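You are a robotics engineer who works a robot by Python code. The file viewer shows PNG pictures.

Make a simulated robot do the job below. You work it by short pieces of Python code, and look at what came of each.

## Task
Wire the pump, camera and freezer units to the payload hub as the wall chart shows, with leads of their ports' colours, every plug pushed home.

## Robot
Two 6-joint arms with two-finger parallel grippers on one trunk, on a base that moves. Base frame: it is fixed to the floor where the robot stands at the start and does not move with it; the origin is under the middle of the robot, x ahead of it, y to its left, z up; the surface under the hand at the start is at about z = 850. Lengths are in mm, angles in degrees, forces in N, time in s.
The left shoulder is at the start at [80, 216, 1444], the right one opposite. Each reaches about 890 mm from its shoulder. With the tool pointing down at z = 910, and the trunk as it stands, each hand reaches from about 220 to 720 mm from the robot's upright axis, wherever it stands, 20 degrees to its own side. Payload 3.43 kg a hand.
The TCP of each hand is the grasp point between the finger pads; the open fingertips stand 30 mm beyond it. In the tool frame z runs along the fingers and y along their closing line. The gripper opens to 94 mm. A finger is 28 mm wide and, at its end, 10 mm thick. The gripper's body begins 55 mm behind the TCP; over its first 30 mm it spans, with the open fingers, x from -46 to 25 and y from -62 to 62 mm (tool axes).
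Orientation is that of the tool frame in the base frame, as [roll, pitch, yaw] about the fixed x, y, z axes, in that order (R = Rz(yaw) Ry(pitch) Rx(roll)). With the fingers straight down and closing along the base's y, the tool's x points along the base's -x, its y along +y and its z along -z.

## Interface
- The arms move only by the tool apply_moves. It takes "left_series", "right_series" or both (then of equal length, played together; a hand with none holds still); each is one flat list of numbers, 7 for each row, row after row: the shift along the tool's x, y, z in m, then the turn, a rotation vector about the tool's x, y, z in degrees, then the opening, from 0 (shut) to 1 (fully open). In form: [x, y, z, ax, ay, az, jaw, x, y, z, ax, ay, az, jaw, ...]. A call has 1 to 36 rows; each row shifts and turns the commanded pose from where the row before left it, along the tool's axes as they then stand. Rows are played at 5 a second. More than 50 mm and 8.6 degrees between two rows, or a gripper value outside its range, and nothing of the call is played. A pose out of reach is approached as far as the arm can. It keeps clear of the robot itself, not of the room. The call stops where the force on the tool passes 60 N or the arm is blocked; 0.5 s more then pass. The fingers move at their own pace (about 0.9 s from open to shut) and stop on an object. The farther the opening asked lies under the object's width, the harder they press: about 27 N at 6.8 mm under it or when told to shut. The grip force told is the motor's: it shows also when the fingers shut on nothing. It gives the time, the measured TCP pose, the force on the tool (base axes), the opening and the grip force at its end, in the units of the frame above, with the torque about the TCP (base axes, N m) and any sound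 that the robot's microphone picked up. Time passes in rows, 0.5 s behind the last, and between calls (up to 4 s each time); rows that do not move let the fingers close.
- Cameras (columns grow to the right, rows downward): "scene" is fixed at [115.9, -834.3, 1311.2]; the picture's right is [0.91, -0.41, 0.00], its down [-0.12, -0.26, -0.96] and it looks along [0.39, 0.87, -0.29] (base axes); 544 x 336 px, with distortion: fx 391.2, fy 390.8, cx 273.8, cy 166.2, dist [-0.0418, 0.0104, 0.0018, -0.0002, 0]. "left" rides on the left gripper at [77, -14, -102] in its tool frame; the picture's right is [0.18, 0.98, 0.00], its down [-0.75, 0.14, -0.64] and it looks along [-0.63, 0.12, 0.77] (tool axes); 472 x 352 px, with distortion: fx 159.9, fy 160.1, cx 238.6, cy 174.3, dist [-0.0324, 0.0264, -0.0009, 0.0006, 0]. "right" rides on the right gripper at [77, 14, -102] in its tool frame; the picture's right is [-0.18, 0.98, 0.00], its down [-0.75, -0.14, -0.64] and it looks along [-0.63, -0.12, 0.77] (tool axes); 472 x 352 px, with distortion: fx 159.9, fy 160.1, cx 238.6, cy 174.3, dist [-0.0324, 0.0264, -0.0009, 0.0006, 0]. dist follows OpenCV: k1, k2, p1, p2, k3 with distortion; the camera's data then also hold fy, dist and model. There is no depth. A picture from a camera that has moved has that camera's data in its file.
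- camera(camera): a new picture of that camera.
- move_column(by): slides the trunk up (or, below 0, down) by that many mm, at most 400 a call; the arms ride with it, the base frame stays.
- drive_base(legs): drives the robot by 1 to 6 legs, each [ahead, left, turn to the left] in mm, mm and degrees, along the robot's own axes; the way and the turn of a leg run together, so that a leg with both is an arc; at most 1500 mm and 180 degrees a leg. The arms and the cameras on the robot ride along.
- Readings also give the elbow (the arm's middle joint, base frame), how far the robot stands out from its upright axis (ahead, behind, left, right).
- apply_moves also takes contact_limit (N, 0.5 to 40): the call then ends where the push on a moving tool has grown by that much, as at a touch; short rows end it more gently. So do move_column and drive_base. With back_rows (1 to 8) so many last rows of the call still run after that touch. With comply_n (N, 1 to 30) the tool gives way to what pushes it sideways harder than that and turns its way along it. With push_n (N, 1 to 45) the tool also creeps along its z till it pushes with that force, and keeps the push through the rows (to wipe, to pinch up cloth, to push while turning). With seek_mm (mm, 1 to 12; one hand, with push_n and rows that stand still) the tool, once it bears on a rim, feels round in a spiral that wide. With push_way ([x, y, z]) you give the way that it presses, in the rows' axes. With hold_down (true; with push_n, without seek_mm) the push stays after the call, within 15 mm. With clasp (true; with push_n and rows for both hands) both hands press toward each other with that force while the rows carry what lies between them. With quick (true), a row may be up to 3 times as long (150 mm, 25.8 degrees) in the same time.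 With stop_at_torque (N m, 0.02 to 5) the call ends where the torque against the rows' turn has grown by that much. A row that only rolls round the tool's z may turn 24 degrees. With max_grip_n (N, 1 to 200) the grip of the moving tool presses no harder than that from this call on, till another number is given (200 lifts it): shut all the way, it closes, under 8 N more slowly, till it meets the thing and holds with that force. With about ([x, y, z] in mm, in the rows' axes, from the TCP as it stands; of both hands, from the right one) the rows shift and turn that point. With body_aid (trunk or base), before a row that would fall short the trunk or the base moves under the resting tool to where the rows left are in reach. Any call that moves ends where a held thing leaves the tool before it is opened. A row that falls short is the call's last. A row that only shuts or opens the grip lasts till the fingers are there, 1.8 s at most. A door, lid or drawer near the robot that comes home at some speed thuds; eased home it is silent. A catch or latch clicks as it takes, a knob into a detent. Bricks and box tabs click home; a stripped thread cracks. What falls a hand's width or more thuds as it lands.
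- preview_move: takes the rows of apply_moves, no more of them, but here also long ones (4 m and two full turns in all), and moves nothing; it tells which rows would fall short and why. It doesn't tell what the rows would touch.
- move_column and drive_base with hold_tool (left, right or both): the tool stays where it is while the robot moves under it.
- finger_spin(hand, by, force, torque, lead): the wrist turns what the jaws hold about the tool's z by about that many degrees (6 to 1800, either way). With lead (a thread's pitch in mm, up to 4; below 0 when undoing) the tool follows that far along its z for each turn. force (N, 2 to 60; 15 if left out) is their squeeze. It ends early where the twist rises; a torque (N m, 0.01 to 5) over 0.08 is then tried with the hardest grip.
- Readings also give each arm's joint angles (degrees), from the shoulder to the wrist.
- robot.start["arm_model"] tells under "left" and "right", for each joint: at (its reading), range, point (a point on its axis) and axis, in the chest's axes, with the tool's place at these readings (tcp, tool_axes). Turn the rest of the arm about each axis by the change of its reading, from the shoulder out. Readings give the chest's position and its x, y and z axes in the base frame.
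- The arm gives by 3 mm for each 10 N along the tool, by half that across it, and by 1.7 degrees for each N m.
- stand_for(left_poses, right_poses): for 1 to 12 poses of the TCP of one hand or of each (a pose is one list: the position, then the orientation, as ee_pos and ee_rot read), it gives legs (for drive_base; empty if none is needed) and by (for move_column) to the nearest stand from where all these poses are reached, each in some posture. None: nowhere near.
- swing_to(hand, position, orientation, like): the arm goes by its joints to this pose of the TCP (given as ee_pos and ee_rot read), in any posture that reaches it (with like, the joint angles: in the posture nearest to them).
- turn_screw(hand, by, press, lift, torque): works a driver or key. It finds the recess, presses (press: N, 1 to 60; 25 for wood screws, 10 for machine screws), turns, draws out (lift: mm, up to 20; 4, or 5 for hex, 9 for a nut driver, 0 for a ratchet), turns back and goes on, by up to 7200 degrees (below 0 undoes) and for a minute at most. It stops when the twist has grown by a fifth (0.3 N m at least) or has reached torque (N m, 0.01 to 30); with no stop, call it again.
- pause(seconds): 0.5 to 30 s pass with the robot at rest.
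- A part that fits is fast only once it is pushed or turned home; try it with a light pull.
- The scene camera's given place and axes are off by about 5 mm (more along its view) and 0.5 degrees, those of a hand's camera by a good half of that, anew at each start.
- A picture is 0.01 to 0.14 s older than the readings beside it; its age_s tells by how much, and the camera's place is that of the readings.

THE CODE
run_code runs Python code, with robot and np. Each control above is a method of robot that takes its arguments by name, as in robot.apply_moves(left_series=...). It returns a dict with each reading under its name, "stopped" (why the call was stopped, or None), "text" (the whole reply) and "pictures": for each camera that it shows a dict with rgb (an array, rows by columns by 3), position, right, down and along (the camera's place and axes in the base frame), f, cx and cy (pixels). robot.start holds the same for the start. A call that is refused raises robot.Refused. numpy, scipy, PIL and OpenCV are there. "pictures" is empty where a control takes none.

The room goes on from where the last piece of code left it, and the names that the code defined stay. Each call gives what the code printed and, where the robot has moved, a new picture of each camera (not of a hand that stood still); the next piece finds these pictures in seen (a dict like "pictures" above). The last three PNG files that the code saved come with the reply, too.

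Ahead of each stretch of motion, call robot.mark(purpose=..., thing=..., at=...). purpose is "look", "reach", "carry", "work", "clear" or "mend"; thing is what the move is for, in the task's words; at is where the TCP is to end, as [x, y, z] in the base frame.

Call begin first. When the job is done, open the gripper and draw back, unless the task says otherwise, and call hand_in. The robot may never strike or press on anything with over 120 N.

Request:
begin()

```text
The code runs in /workdir/runs/start0.
time: 0.0
left_ee_pos: [543.1, 235.4, 1000.2]
left_ee_rot: [-179.9, 0.1, 180.0]
left_force: [0.6, 0.7, 0.3]
left_moment: [0.0, 0.05, 0.0]
left_finger_gap: 93.8
left_finger_force: 0.0
left_joint angles: [2.5, 19.7, 0.0, 93.3, 0.0, -113.0, -2.5]
left_elbow: [236.5, 221.4, 1113.8]
right_ee_pos: [582.0, -226.9, 998.5]
right_ee_rot: [-179.9, 0.0, -180.0]
right_force: [0.0, -0.2, 0.0]
right_moment: [0.0, -0.01, 0.02]
right_finger_gap: 94.1
right_finger_force: 0.1
right_joint angles: [1.3, 25.8, 0.0, 83.7, 0.0, -109.6, -1.3]
right_elbow: [269.7, -221.0, 1133.8]
trunk travel left (down, up): [-775.0, 65.0]
robot x, y, heading: [0.9, 0.8, -0.0]
stands out: [629.0, 332.0, 305.0, 304.0]
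chest position: [0.5, 0.4, 1444.5]
chest axes: [[1.0, 0.0, -0.0003], [0.0, 1.0, 0.0], [0.0003, 0.0, 1.0]]
at 0 s; pictures: scene, right, left
```

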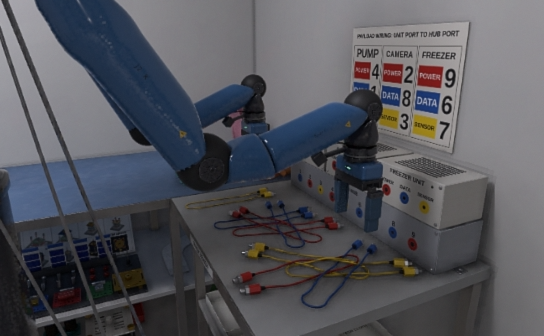

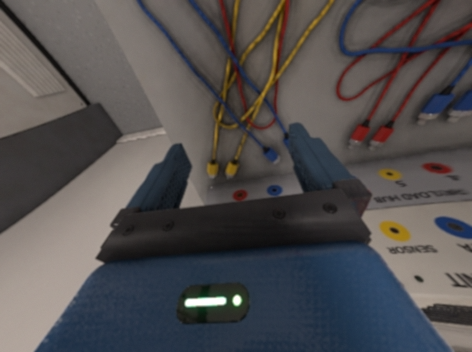

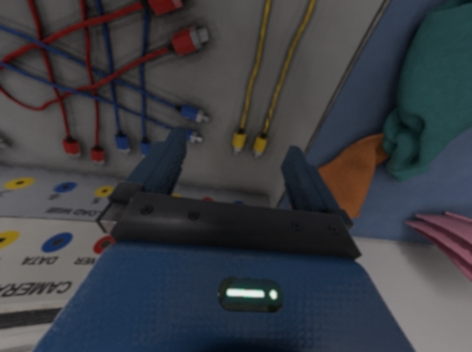

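```python
import cv2, numpy as np
from PIL import Image
print(robot.start.keys())
P=robot.start['pictures']
for k,v in P.items():
    print(k,{a:(b if a!='rgb' else b.shape) for a,b in v.items()})
def save(im,name,s=3,box=None):
    a=im['rgb'] if isinstance(im,dict) else im
    if box: a=a[box[1]:box[3],box[0]:box[2]]
    Image.fromarray(np.asarray(a,dtype=np.uint8)).resize((a.shape[1]*s,a.shape[0]*s),Image.BICUBIC).save(name)
save(P['scene'],'s.png',3); save(P['left'],'l.png',3); save(P['right'],'r.png',3)
print(robot.start['arm_model'])
```

```text
dict_keys(['stopped', 'text', 'time', 'left_ee_pos', 'left_ee_rot', 'left_force', 'left_moment', 'left_finger_gap', 'left_finger_force', 'left_joint angles', 'left_elbow', 'right_ee_pos', 'right_ee_rot', 'right_force', 'right_moment', 'right_finger_gap', 'right_finger_force', 'right_joint angles', 'right_elbow', 'trunk travel left (down, up)', 'robot x, y, heading', 'stands out', 'chest position', 'chest axes', 'pictures', 'arm_model'])
scene {'position': array([ 115.9, -834.3, 1311.2]), 'right': array([ 0.9118, -0.4106,  0.    ]), 'down': array([-0.1188, -0.2639, -0.9572]), 'along': array([ 0.3931,  0.8728, -0.2894]), 'f': 391.2, 'cx': 273.8, 'cy': 166.2, 'fy': 390.8, 'dist': array([-0.0418,  0.0104,  0.0018, -0.0002,  0.    ]), 'model': 'radial', 'age_s': 0.086, 'rgb': (336, 544, 3)}
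right {'position': array([ 504.7, -212.9, 1100.9]), 'right': array([1.840e-01, 9.829e-01, 4.000e-04]), 'down': array([ 0.7538, -0.1414,  0.6417]), 'along': array([ 0.6308, -0.1178, -0.7669]), 'f': 159.9, 'cx': 238.6, 'cy': 174.3, 'fy': 160.1, 'dist': array([-0.0324,  0.0264, -0.0009,  0.0006,  0.    ]), 'model': 'radial', 'age_s': 0.088, 'rgb': (352, 472, 3)}
left {'position': array([ 465.8,  221.4, 1099.9]), 'right': array([-1.839e-01,  9.829e-01, -1.000e-04]), 'down': array([0.753 , 0.1409, 0.6427]), 'along': array([ 0.6317,  0.1181, -0.7661]), 'f': 159.9, 'cx': 238.6, 'cy': 174.3, 'fy': 160.1, 'dist': array([-0.0324,  0.0264, -0.0009,  0.0006,  0.    ]), 'model': 'radial', 'age_s': 0.1, 'rgb': (352, 472, 3)}
{'left': {'at': [2.49, 19.72, 0.0, 93.3, 0.0, -113.01, -2.49], 'range': [[-107.0, 107.0], [-66.0, 124.0], [0.0, 0.0], [2.0, 147.0], [-164.0, 164.0], [-115.0, 115.0], [-172.0, 172.0]], 'point': [[79.6, 215.6, 102.1], [79.6, 215.6, 0.2], [116.3, 217.2, -102.1], [236.7, 222.4, -328.4], [344.6, 227.1, -322.7], [543.1, 235.8, -238.3], [543.1, 235.8, -308.3]], 'axis': [[-0.0003, 0.0, 1.0], [0.0434, -0.9991, 0.0], [0.0, 0.0, 0.0], [0.0434, -0.9991, 0.0], [-0.9194, -0.04, -0.3912], [0.0434, -0.9991, 0.0], [-0.0003, 0.0, 1.0]], 'slides': [False, False, False, False, False, False, False], 'tcp': [543.2, 235.8, -443.3], 'tool_axes': [[-1.0, 0.0, -0.0003], [0.0, 1.0, 0.0], [0.0003, 0.0, -1.0]]}, 'right': {'at': [1.29, 25.83, 0.0, 83.73, 0.0, -109.56, -1.29], 'range': [[-107.0, 107.0], [-66.0, 124.0], [0.0, 0.0], [2.0, 147.0], [-164.0, 164.0], [-115.0, 115.0], [-172.0, 172.0]], 'point': [[79.6, -215.6, 102.1], [79.6, -215.6, 0.2], [127.0, -216.7, -97.6], [270.9, -219.9, -309.8], [379.0, -222.4, -310.6], [582.4, -226.9, -238.3], [582.4, -226.9, -308.3]], 'axis': [[0.0003, 0.0,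 -1.0], [-0.0225, -0.9997, 0.0], [0.0, 0.0, 0.0], [-0.0225, -0.9997, 0.0], [0.942, -0.0212, 0.335], [-0.0225, -0.9997, 0.0], [0.0003, 0.0, -1.0]], 'slides': [False, False, False, False, False, False, False], 'tcp': [582.5, -226.9, -443.3], 'tool_axes': [[-1.0, 0.0, -0.0003], [0.0, 1.0, 0.0], [0.0003, 0.0, -1.0]]}}
at 0 s; pictures: s.png, l.png, r.png
```

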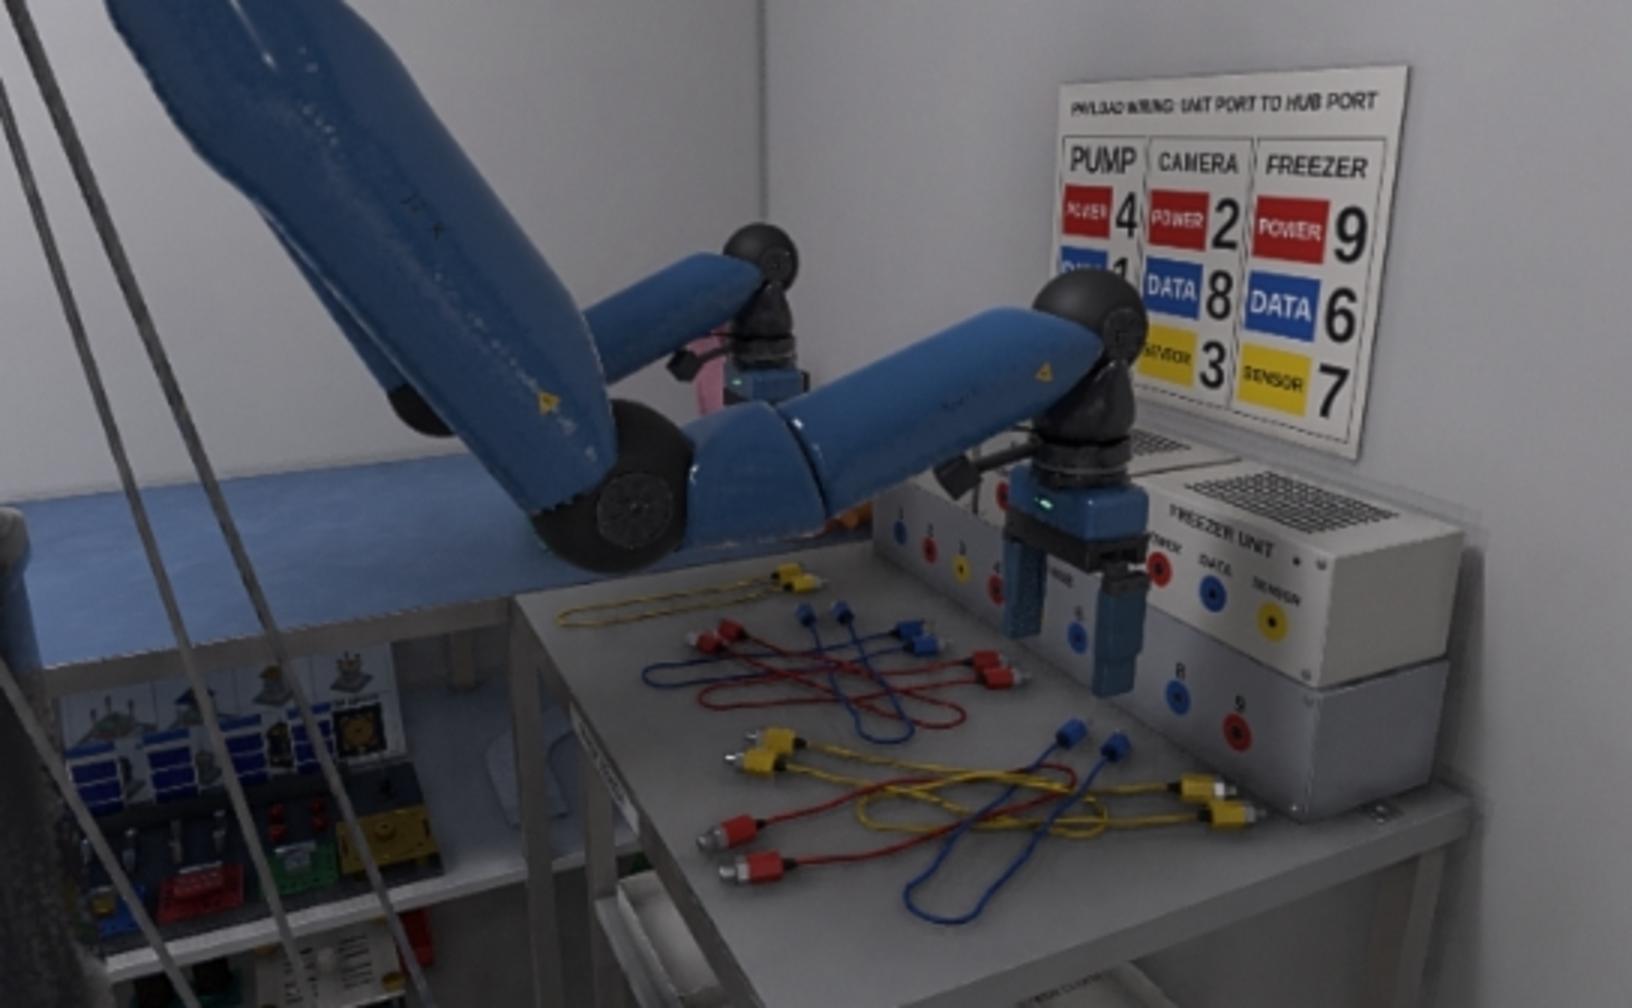

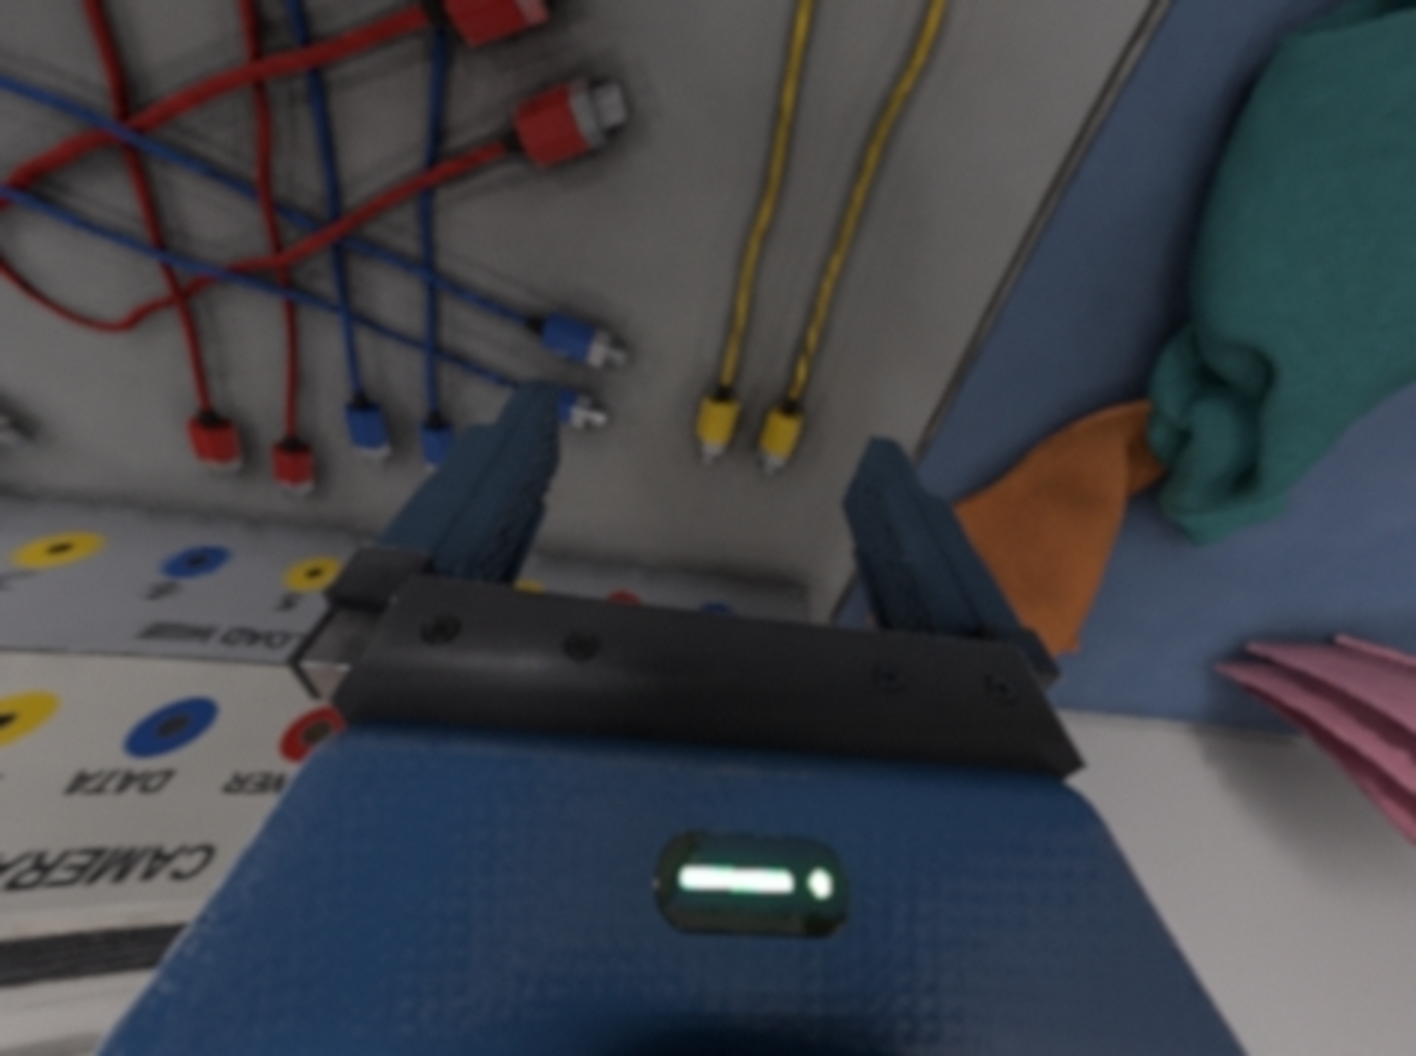

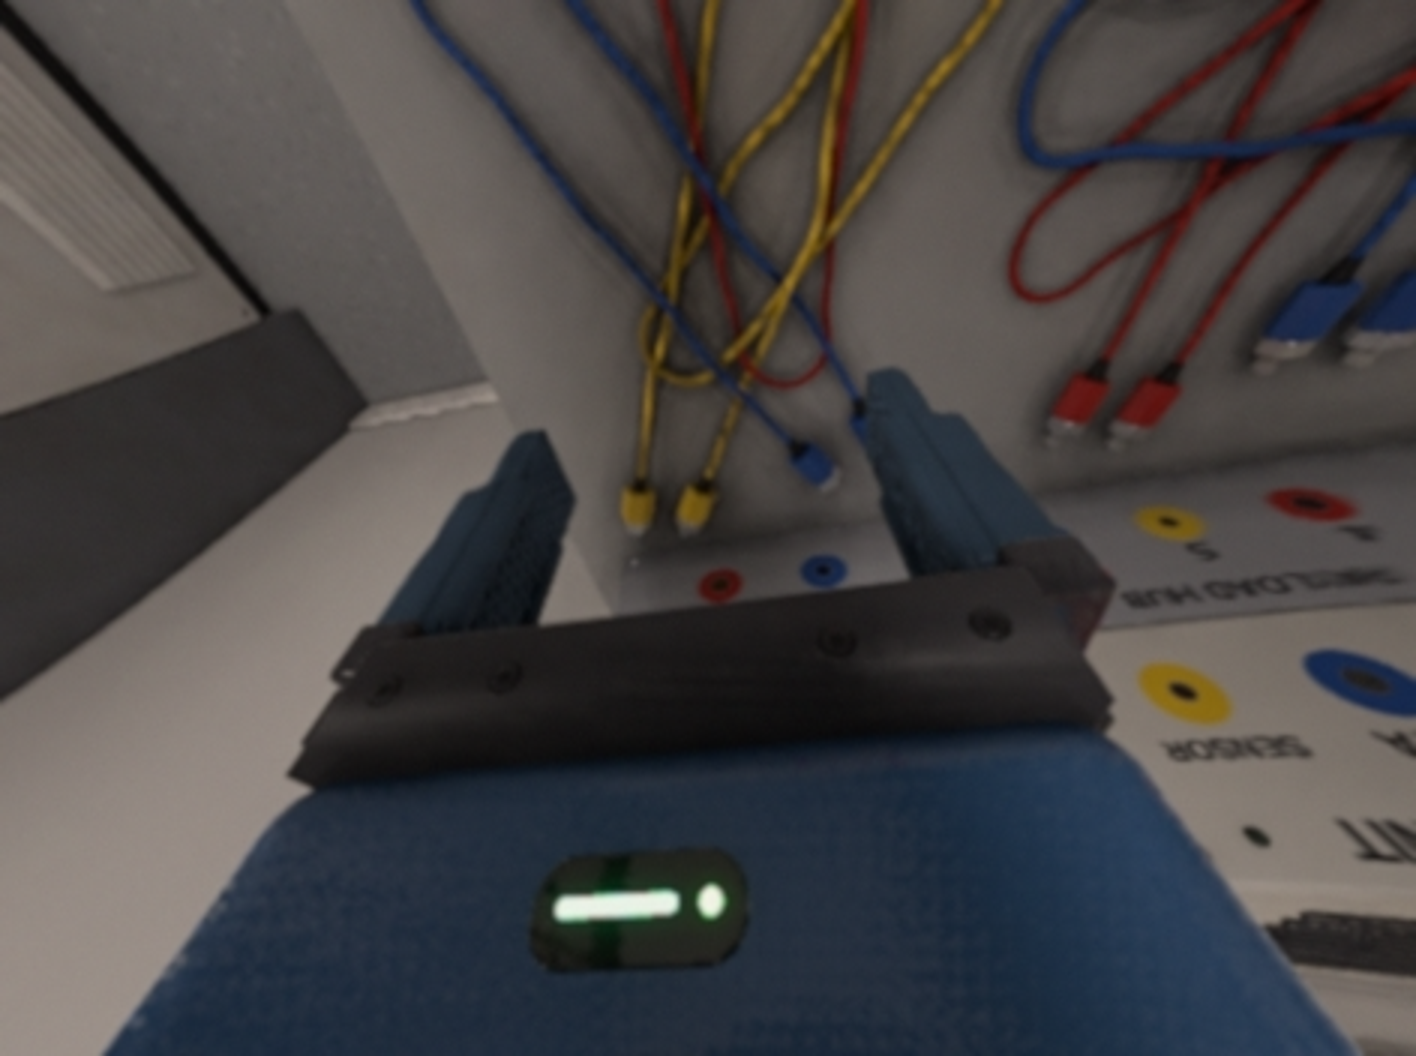

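```python
from scipy.spatial.transform import Rotation as Rot
def avg(cam,n=6):
    ps=[robot.camera(camera=cam)['pictures'][cam] for _ in range(n)]
    p=dict(ps[-1]); p['rgb']=np.mean([q['rgb'].astype(float) for q in ps],0); return p
def KD(p): return np.array([[p['f'],0,p['cx']],[0,p['fy'],p['cy']],[0,0,1.]]),np.array(p['dist'],float)
def Rc(p): return np.array([p['right'],p['down'],p['along']],float).T
def ray(p,uv):
    K,D=KD(p); n=cv2.undistortPointsIter(np.array([[uv]],float),K,D,None,None,(3,100,1e-9))[0,0]
    d=Rc(p)@np.array([n[0],n[1],1.]); return np.array(p['position'],float),d/np.linalg.norm(d)
def onp(p,uv,ax,val):
    o,d=ray(p,uv); return o+d*(val-o[ax])/d[ax]
def proj(p,X):
    K,D=KD(p); X=np.atleast_2d(np.array(X,float)); c=(X-p['position'])@Rc(p)
    return cv2.projectPoints(c,np.zeros(3),np.zeros(3),K,D)[0][:,0]
def tri(obs):
    A=np.zeros((3,3));b=np.zeros(3);rs=[]
    for p,uv in obs:
        o,d=ray(p,uv);M=np.eye(3)-np.outer(d,d);A+=M;b+=M@o;rs.append((o,M))
    X=np.linalg.solve(A,b); return X,[round(float(np.linalg.norm(M@(X-o))),1) for o,M in rs]
def save(im,name,s=3,box=None,g=1.0,rot=False):
    a=im['rgb'] if isinstance(im,dict) else im
    if box: a=a[box[1]:box[3],box[0]:box[2]]
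    a=np.clip(np.asarray(a,float)*g,0,255).astype(np.uint8)
    if rot: a=a[::-1,::-1]
    Image.fromarray(a).resize((a.shape[1]*s,a.shape[0]*s),Image.BICUBIC).save(name)
np.set_printoptions(precision=1,suppress=True,linewidth=160)
S0=avg('scene',10);L0=avg('left',8);R0=avg('right',8)
save(S0,'s.png',6,(170,130,440,320),1.5)
save(S0,'s2.png',6,(280,10,500,280),1.3)
```

```text
at 0 s; pictures: s.png, s2.png
```

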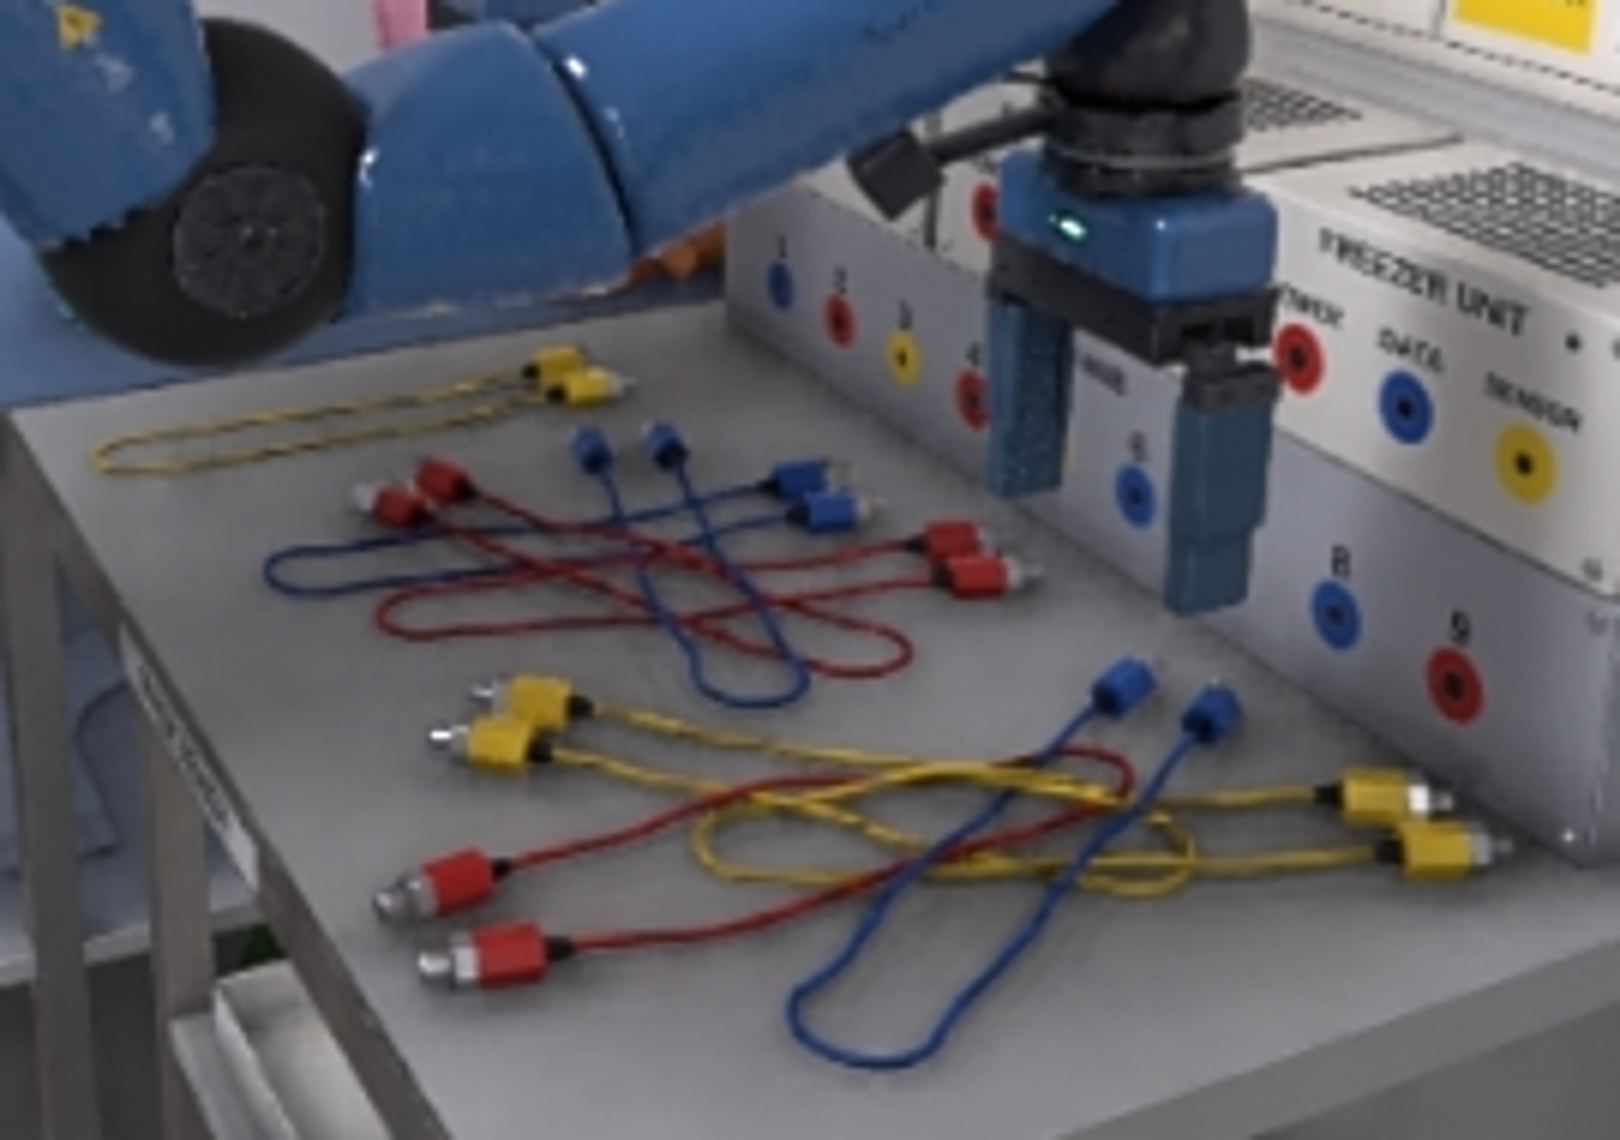

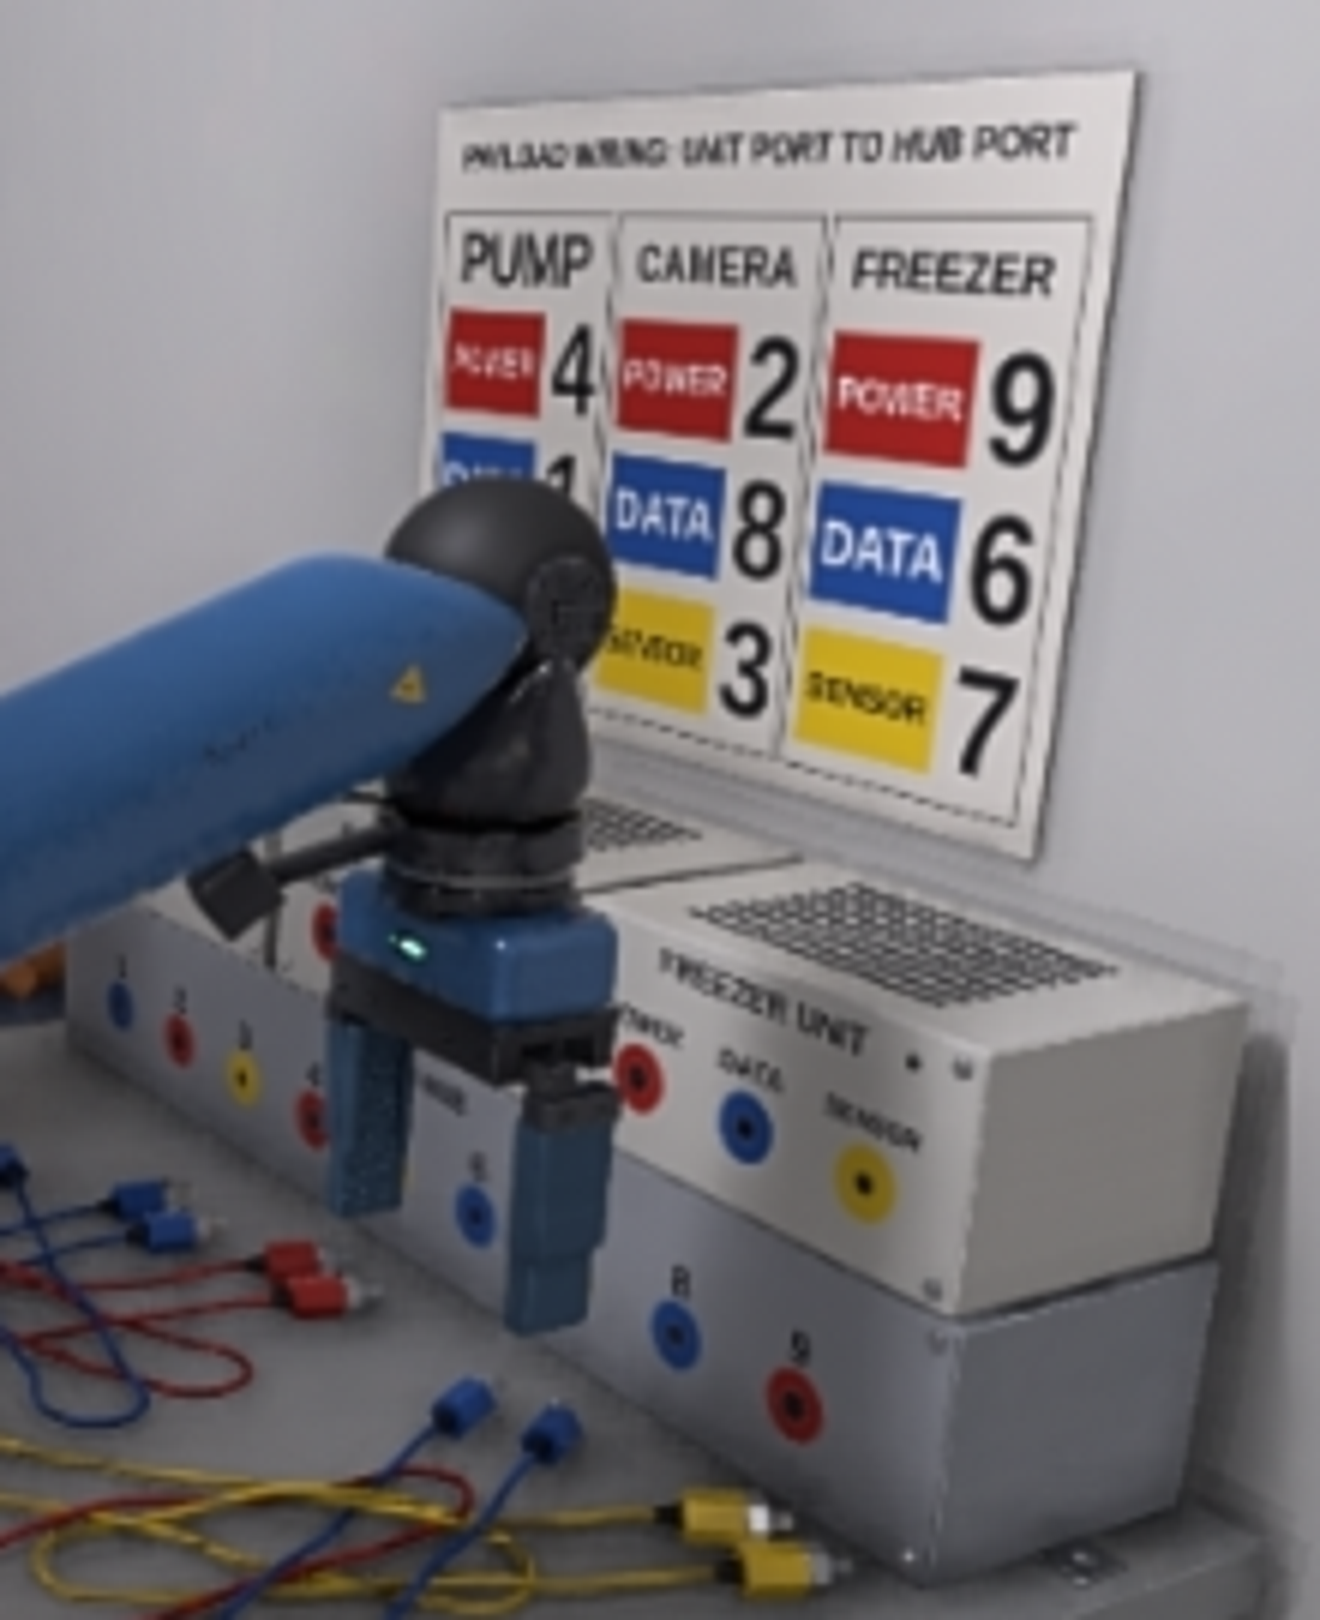

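```python
def cmask(a,c):
    a=np.asarray(a,float);r,g,b=a[...,0],a[...,1],a[...,2];s=r+g+b+1e-6
    if c=='r': return (r-np.maximum(g,b))/s
    if c=='b': return (b-r)/s
    if c=='y': return (np.minimum(r,g)-b)/s
def ring(p,uv,c,w=14,S=6,dbg=False):
    u,v=uv; x0=int(round(u))-w;y0=int(round(v))-w
    a=cv2.copyMakeBorder(np.asarray(p['rgb'],np.float32),50,50,50,50,cv2.BORDER_REPLICATE)[y0+50:y0+50+2*w+1,x0+50:x0+50+2*w+1]
    a=cv2.resize(a,None,fx=S,fy=S,interpolation=cv2.INTER_CUBIC)
    r,g,b=a[...,0],a[...,1],a[...,2]
    m={'r':r-(g+b)/2,'b':b-r,'y':(r+g)/2-b}[c]
    bg=np.median(np.r_[m[0],m[-1],m[:,0],m[:,-1]]);hi=np.percentile(m,98)
    mk=(m>(bg+hi)/2).astype(np.uint8)
    cs,_=cv2.findContours(mk,cv2.RETR_EXTERNAL,cv2.CHAIN_APPROX_NONE)
    cs=[k for k in cs if len(k)>20]
    k=min(cs,key=lambda k:np.linalg.norm(k[:,0].mean(0)-(w+.5)*S))
    pts=(k[:,0]+.5)/S-.5+[x0,y0]
    e=cv2.fitEllipse(pts.astype(np.float32))
    return np.array(e[0]),e[1],pts
sc={1:((300,177),'b',6),2:((310,183),'r',6),3:((320,189),'y',7),6:((359,212),'b',8),8:((392,232),'b',9),9:((412,244),'r',9),'FD':((404,197.5),'b',9),'FS':((424,207),'y',9)}
SO={}
for k,(uv,c,w) in sc.items():
    SO[k]=ring(S0,uv,c,w);print('S',k,SO[k][0],np.array(SO[k][1]))
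rc={9:((240,195),'r',12),8:((274,190),'b',12),5:((390,174),'y',16),4:((437,168),'r',20),'CS':((395,231),'y',22)}
RO={}
for k,(uv,c,w) in rc.items():
    RO[k]=ring(R0,uv,c,w);print('R',k,RO[k][0],np.array(RO[k][1]))
lc={7:((20,183),'y',19),6:((65,187),'b',16),5:((104,191),'y',13),'CD':((57,242),'b',20)}
LO={}
for k,(uv,c,w) in lc.items():
    LO[k]=ring(L0,uv,c,w);print('L',k,LO[k][0],np.array(LO[k][1]))
print(9,tri([(S0,SO[9][0]),(R0,RO[9][0])]))
print(8,tri([(S0,SO[8][0]),(R0,RO[8][0])]))
print(6,tri([(S0,SO[6][0]),(L0,LO[6][0])]))
print(5,tri([(R0,RO[5][0]),(L0,LO[5][0])]))
```

```text
S 1 [299.7 177.1] [4.9 8.4]
S 2 [309.5 182.9] [5.  8.7]
S 3 [320.1 189.2] [5.1 8.7]
S 6 [358.8 212.1] [ 6.7 10.6]
S 8 [392.1 231.8] [ 7.6 12. ]
S 9 [411.9 243.7] [ 8.6 13.1]
S FD [403.6 197.4] [ 8.5 12.2]
S FS [423.8 206.9] [ 9.4 12.9]
R 9 [239.6 194.9] [10.9 15. ]
R 8 [274.4 190.1] [10.6 15.1]
R 5 [389.6 174. ] [ 9.9 22.3]
R 4 [436.8 168. ] [ 9.9 29.6]
R CS [394.4 230.8] [16.1 32.4]
L 7 [ 18.8 182.8] [ 9.3 29.7]
L 6 [ 64.7 187. ] [ 9.3 23. ]
L 5 [103.6 191. ] [ 9.6 18.2]
L CD [ 56.6 242.1] [14.1 33.4]
9 (array([ 718. , -250.7,  897.3]), [2.5, 2.5])
8 (array([ 715.9, -187.2,  898.3]), [2.7, 2.7])
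6 (array([720.5, -48.9, 893.3]), [2.3, 2.3])
5 (array([725.1,  10.4, 891.2]), [0.2, 0.2])
at 0 s; pictures: none, as the robot has not moved
```

```python
def top(p,z=857,xr=(380,740),yr=(-400,400),s=2,g=1.4,grid=50):
    xs=np.arange(xr[1],xr[0],-1/s);ys=np.arange(yr[1],yr[0],-1/s)
    X,Y=np.meshgrid(xs,ys,indexing='ij');W=np.stack([X,Y,np.full_like(X,z)],-1).reshape(-1,3)
    im=samp(p,W,X.shape,g)
    if grid:
        for x in range(int(np.ceil(xr[0]/grid))*grid,xr[1],grid):
            r=int((xr[1]-x)*s);im[r,::6]=(0,255,0);cv2.putText(im,str(x),(2,r-2),0,.45,(0,255,0),1)
        for y in range(int(np.ceil(yr[0]/grid))*grid,yr[1],grid):
            c=min(int((yr[1]-y)*s),im.shape[1]-1);im[::6,c]=(0,255,0);cv2.putText(im,str(y),(c+2,12),0,.45,(0,255,0),1)
    return im
def samp(p,W,shape,g=1.4):
    c=(W-p['position'])@Rc(p);zz=np.maximum(c[:,2],1e-3);x=c[:,0]/zz;y=c[:,1]/zz;r2=x*x+y*y
    k1,k2,p1,p2,k3=p['dist'];f=1+k1*r2+k2*r2*r2
    u=(x*f+2*p1*x*y+p2*(r2+2*x*x))*p['f']+p['cx'];v=(y*f+p1*(r2+2*y*y)+2*p2*x*y)*p['fy']+p['cy']
    u[(c[:,2]<1)|(r2>5)]=-99
    im=cv2.remap(np.asarray(p['rgb'],np.float32),u.reshape(shape).astype(np.float32),v.reshape(shape).astype(np.float32),cv2.INTER_CUBIC)
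    return np.ascontiguousarray(np.clip(im*g,0,255).astype(np.uint8))
def put(im,name): Image.fromarray(im).save(name)
put(top(S0,xr=(330,740)),'t1.png')
a=top(L0,xr=(440,740),g=1.8);b=top(R0,xr=(440,740),g=1.8)
put(np.vstack([a,b]),'t2.png')
A=np.hstack([cv2.resize(L0['rgb'][0:80,140:220],None,fx=8,fy=8,interpolation=cv2.INTER_CUBIC),cv2.resize(R0['rgb'][75:155,342:472],None,fx=8,fy=8,interpolation=cv2.INTER_CUBIC)])
B=np.hstack([cv2.resize(L0['rgb'][95:175,160:280],None,fx=8,fy=8,interpolation=cv2.INTER_CUBIC),cv2.resize(S0['rgb'][235:315,215:305],None,fx=8,fy=8,interpolation=cv2.INTER_CUBIC)])
put(np.clip(np.vstack([A,B])*1.8,0,255).astype(np.uint8),'t3.png')
```

```text
at 0 s; pictures: t1.png, t2.png, t3.png
```

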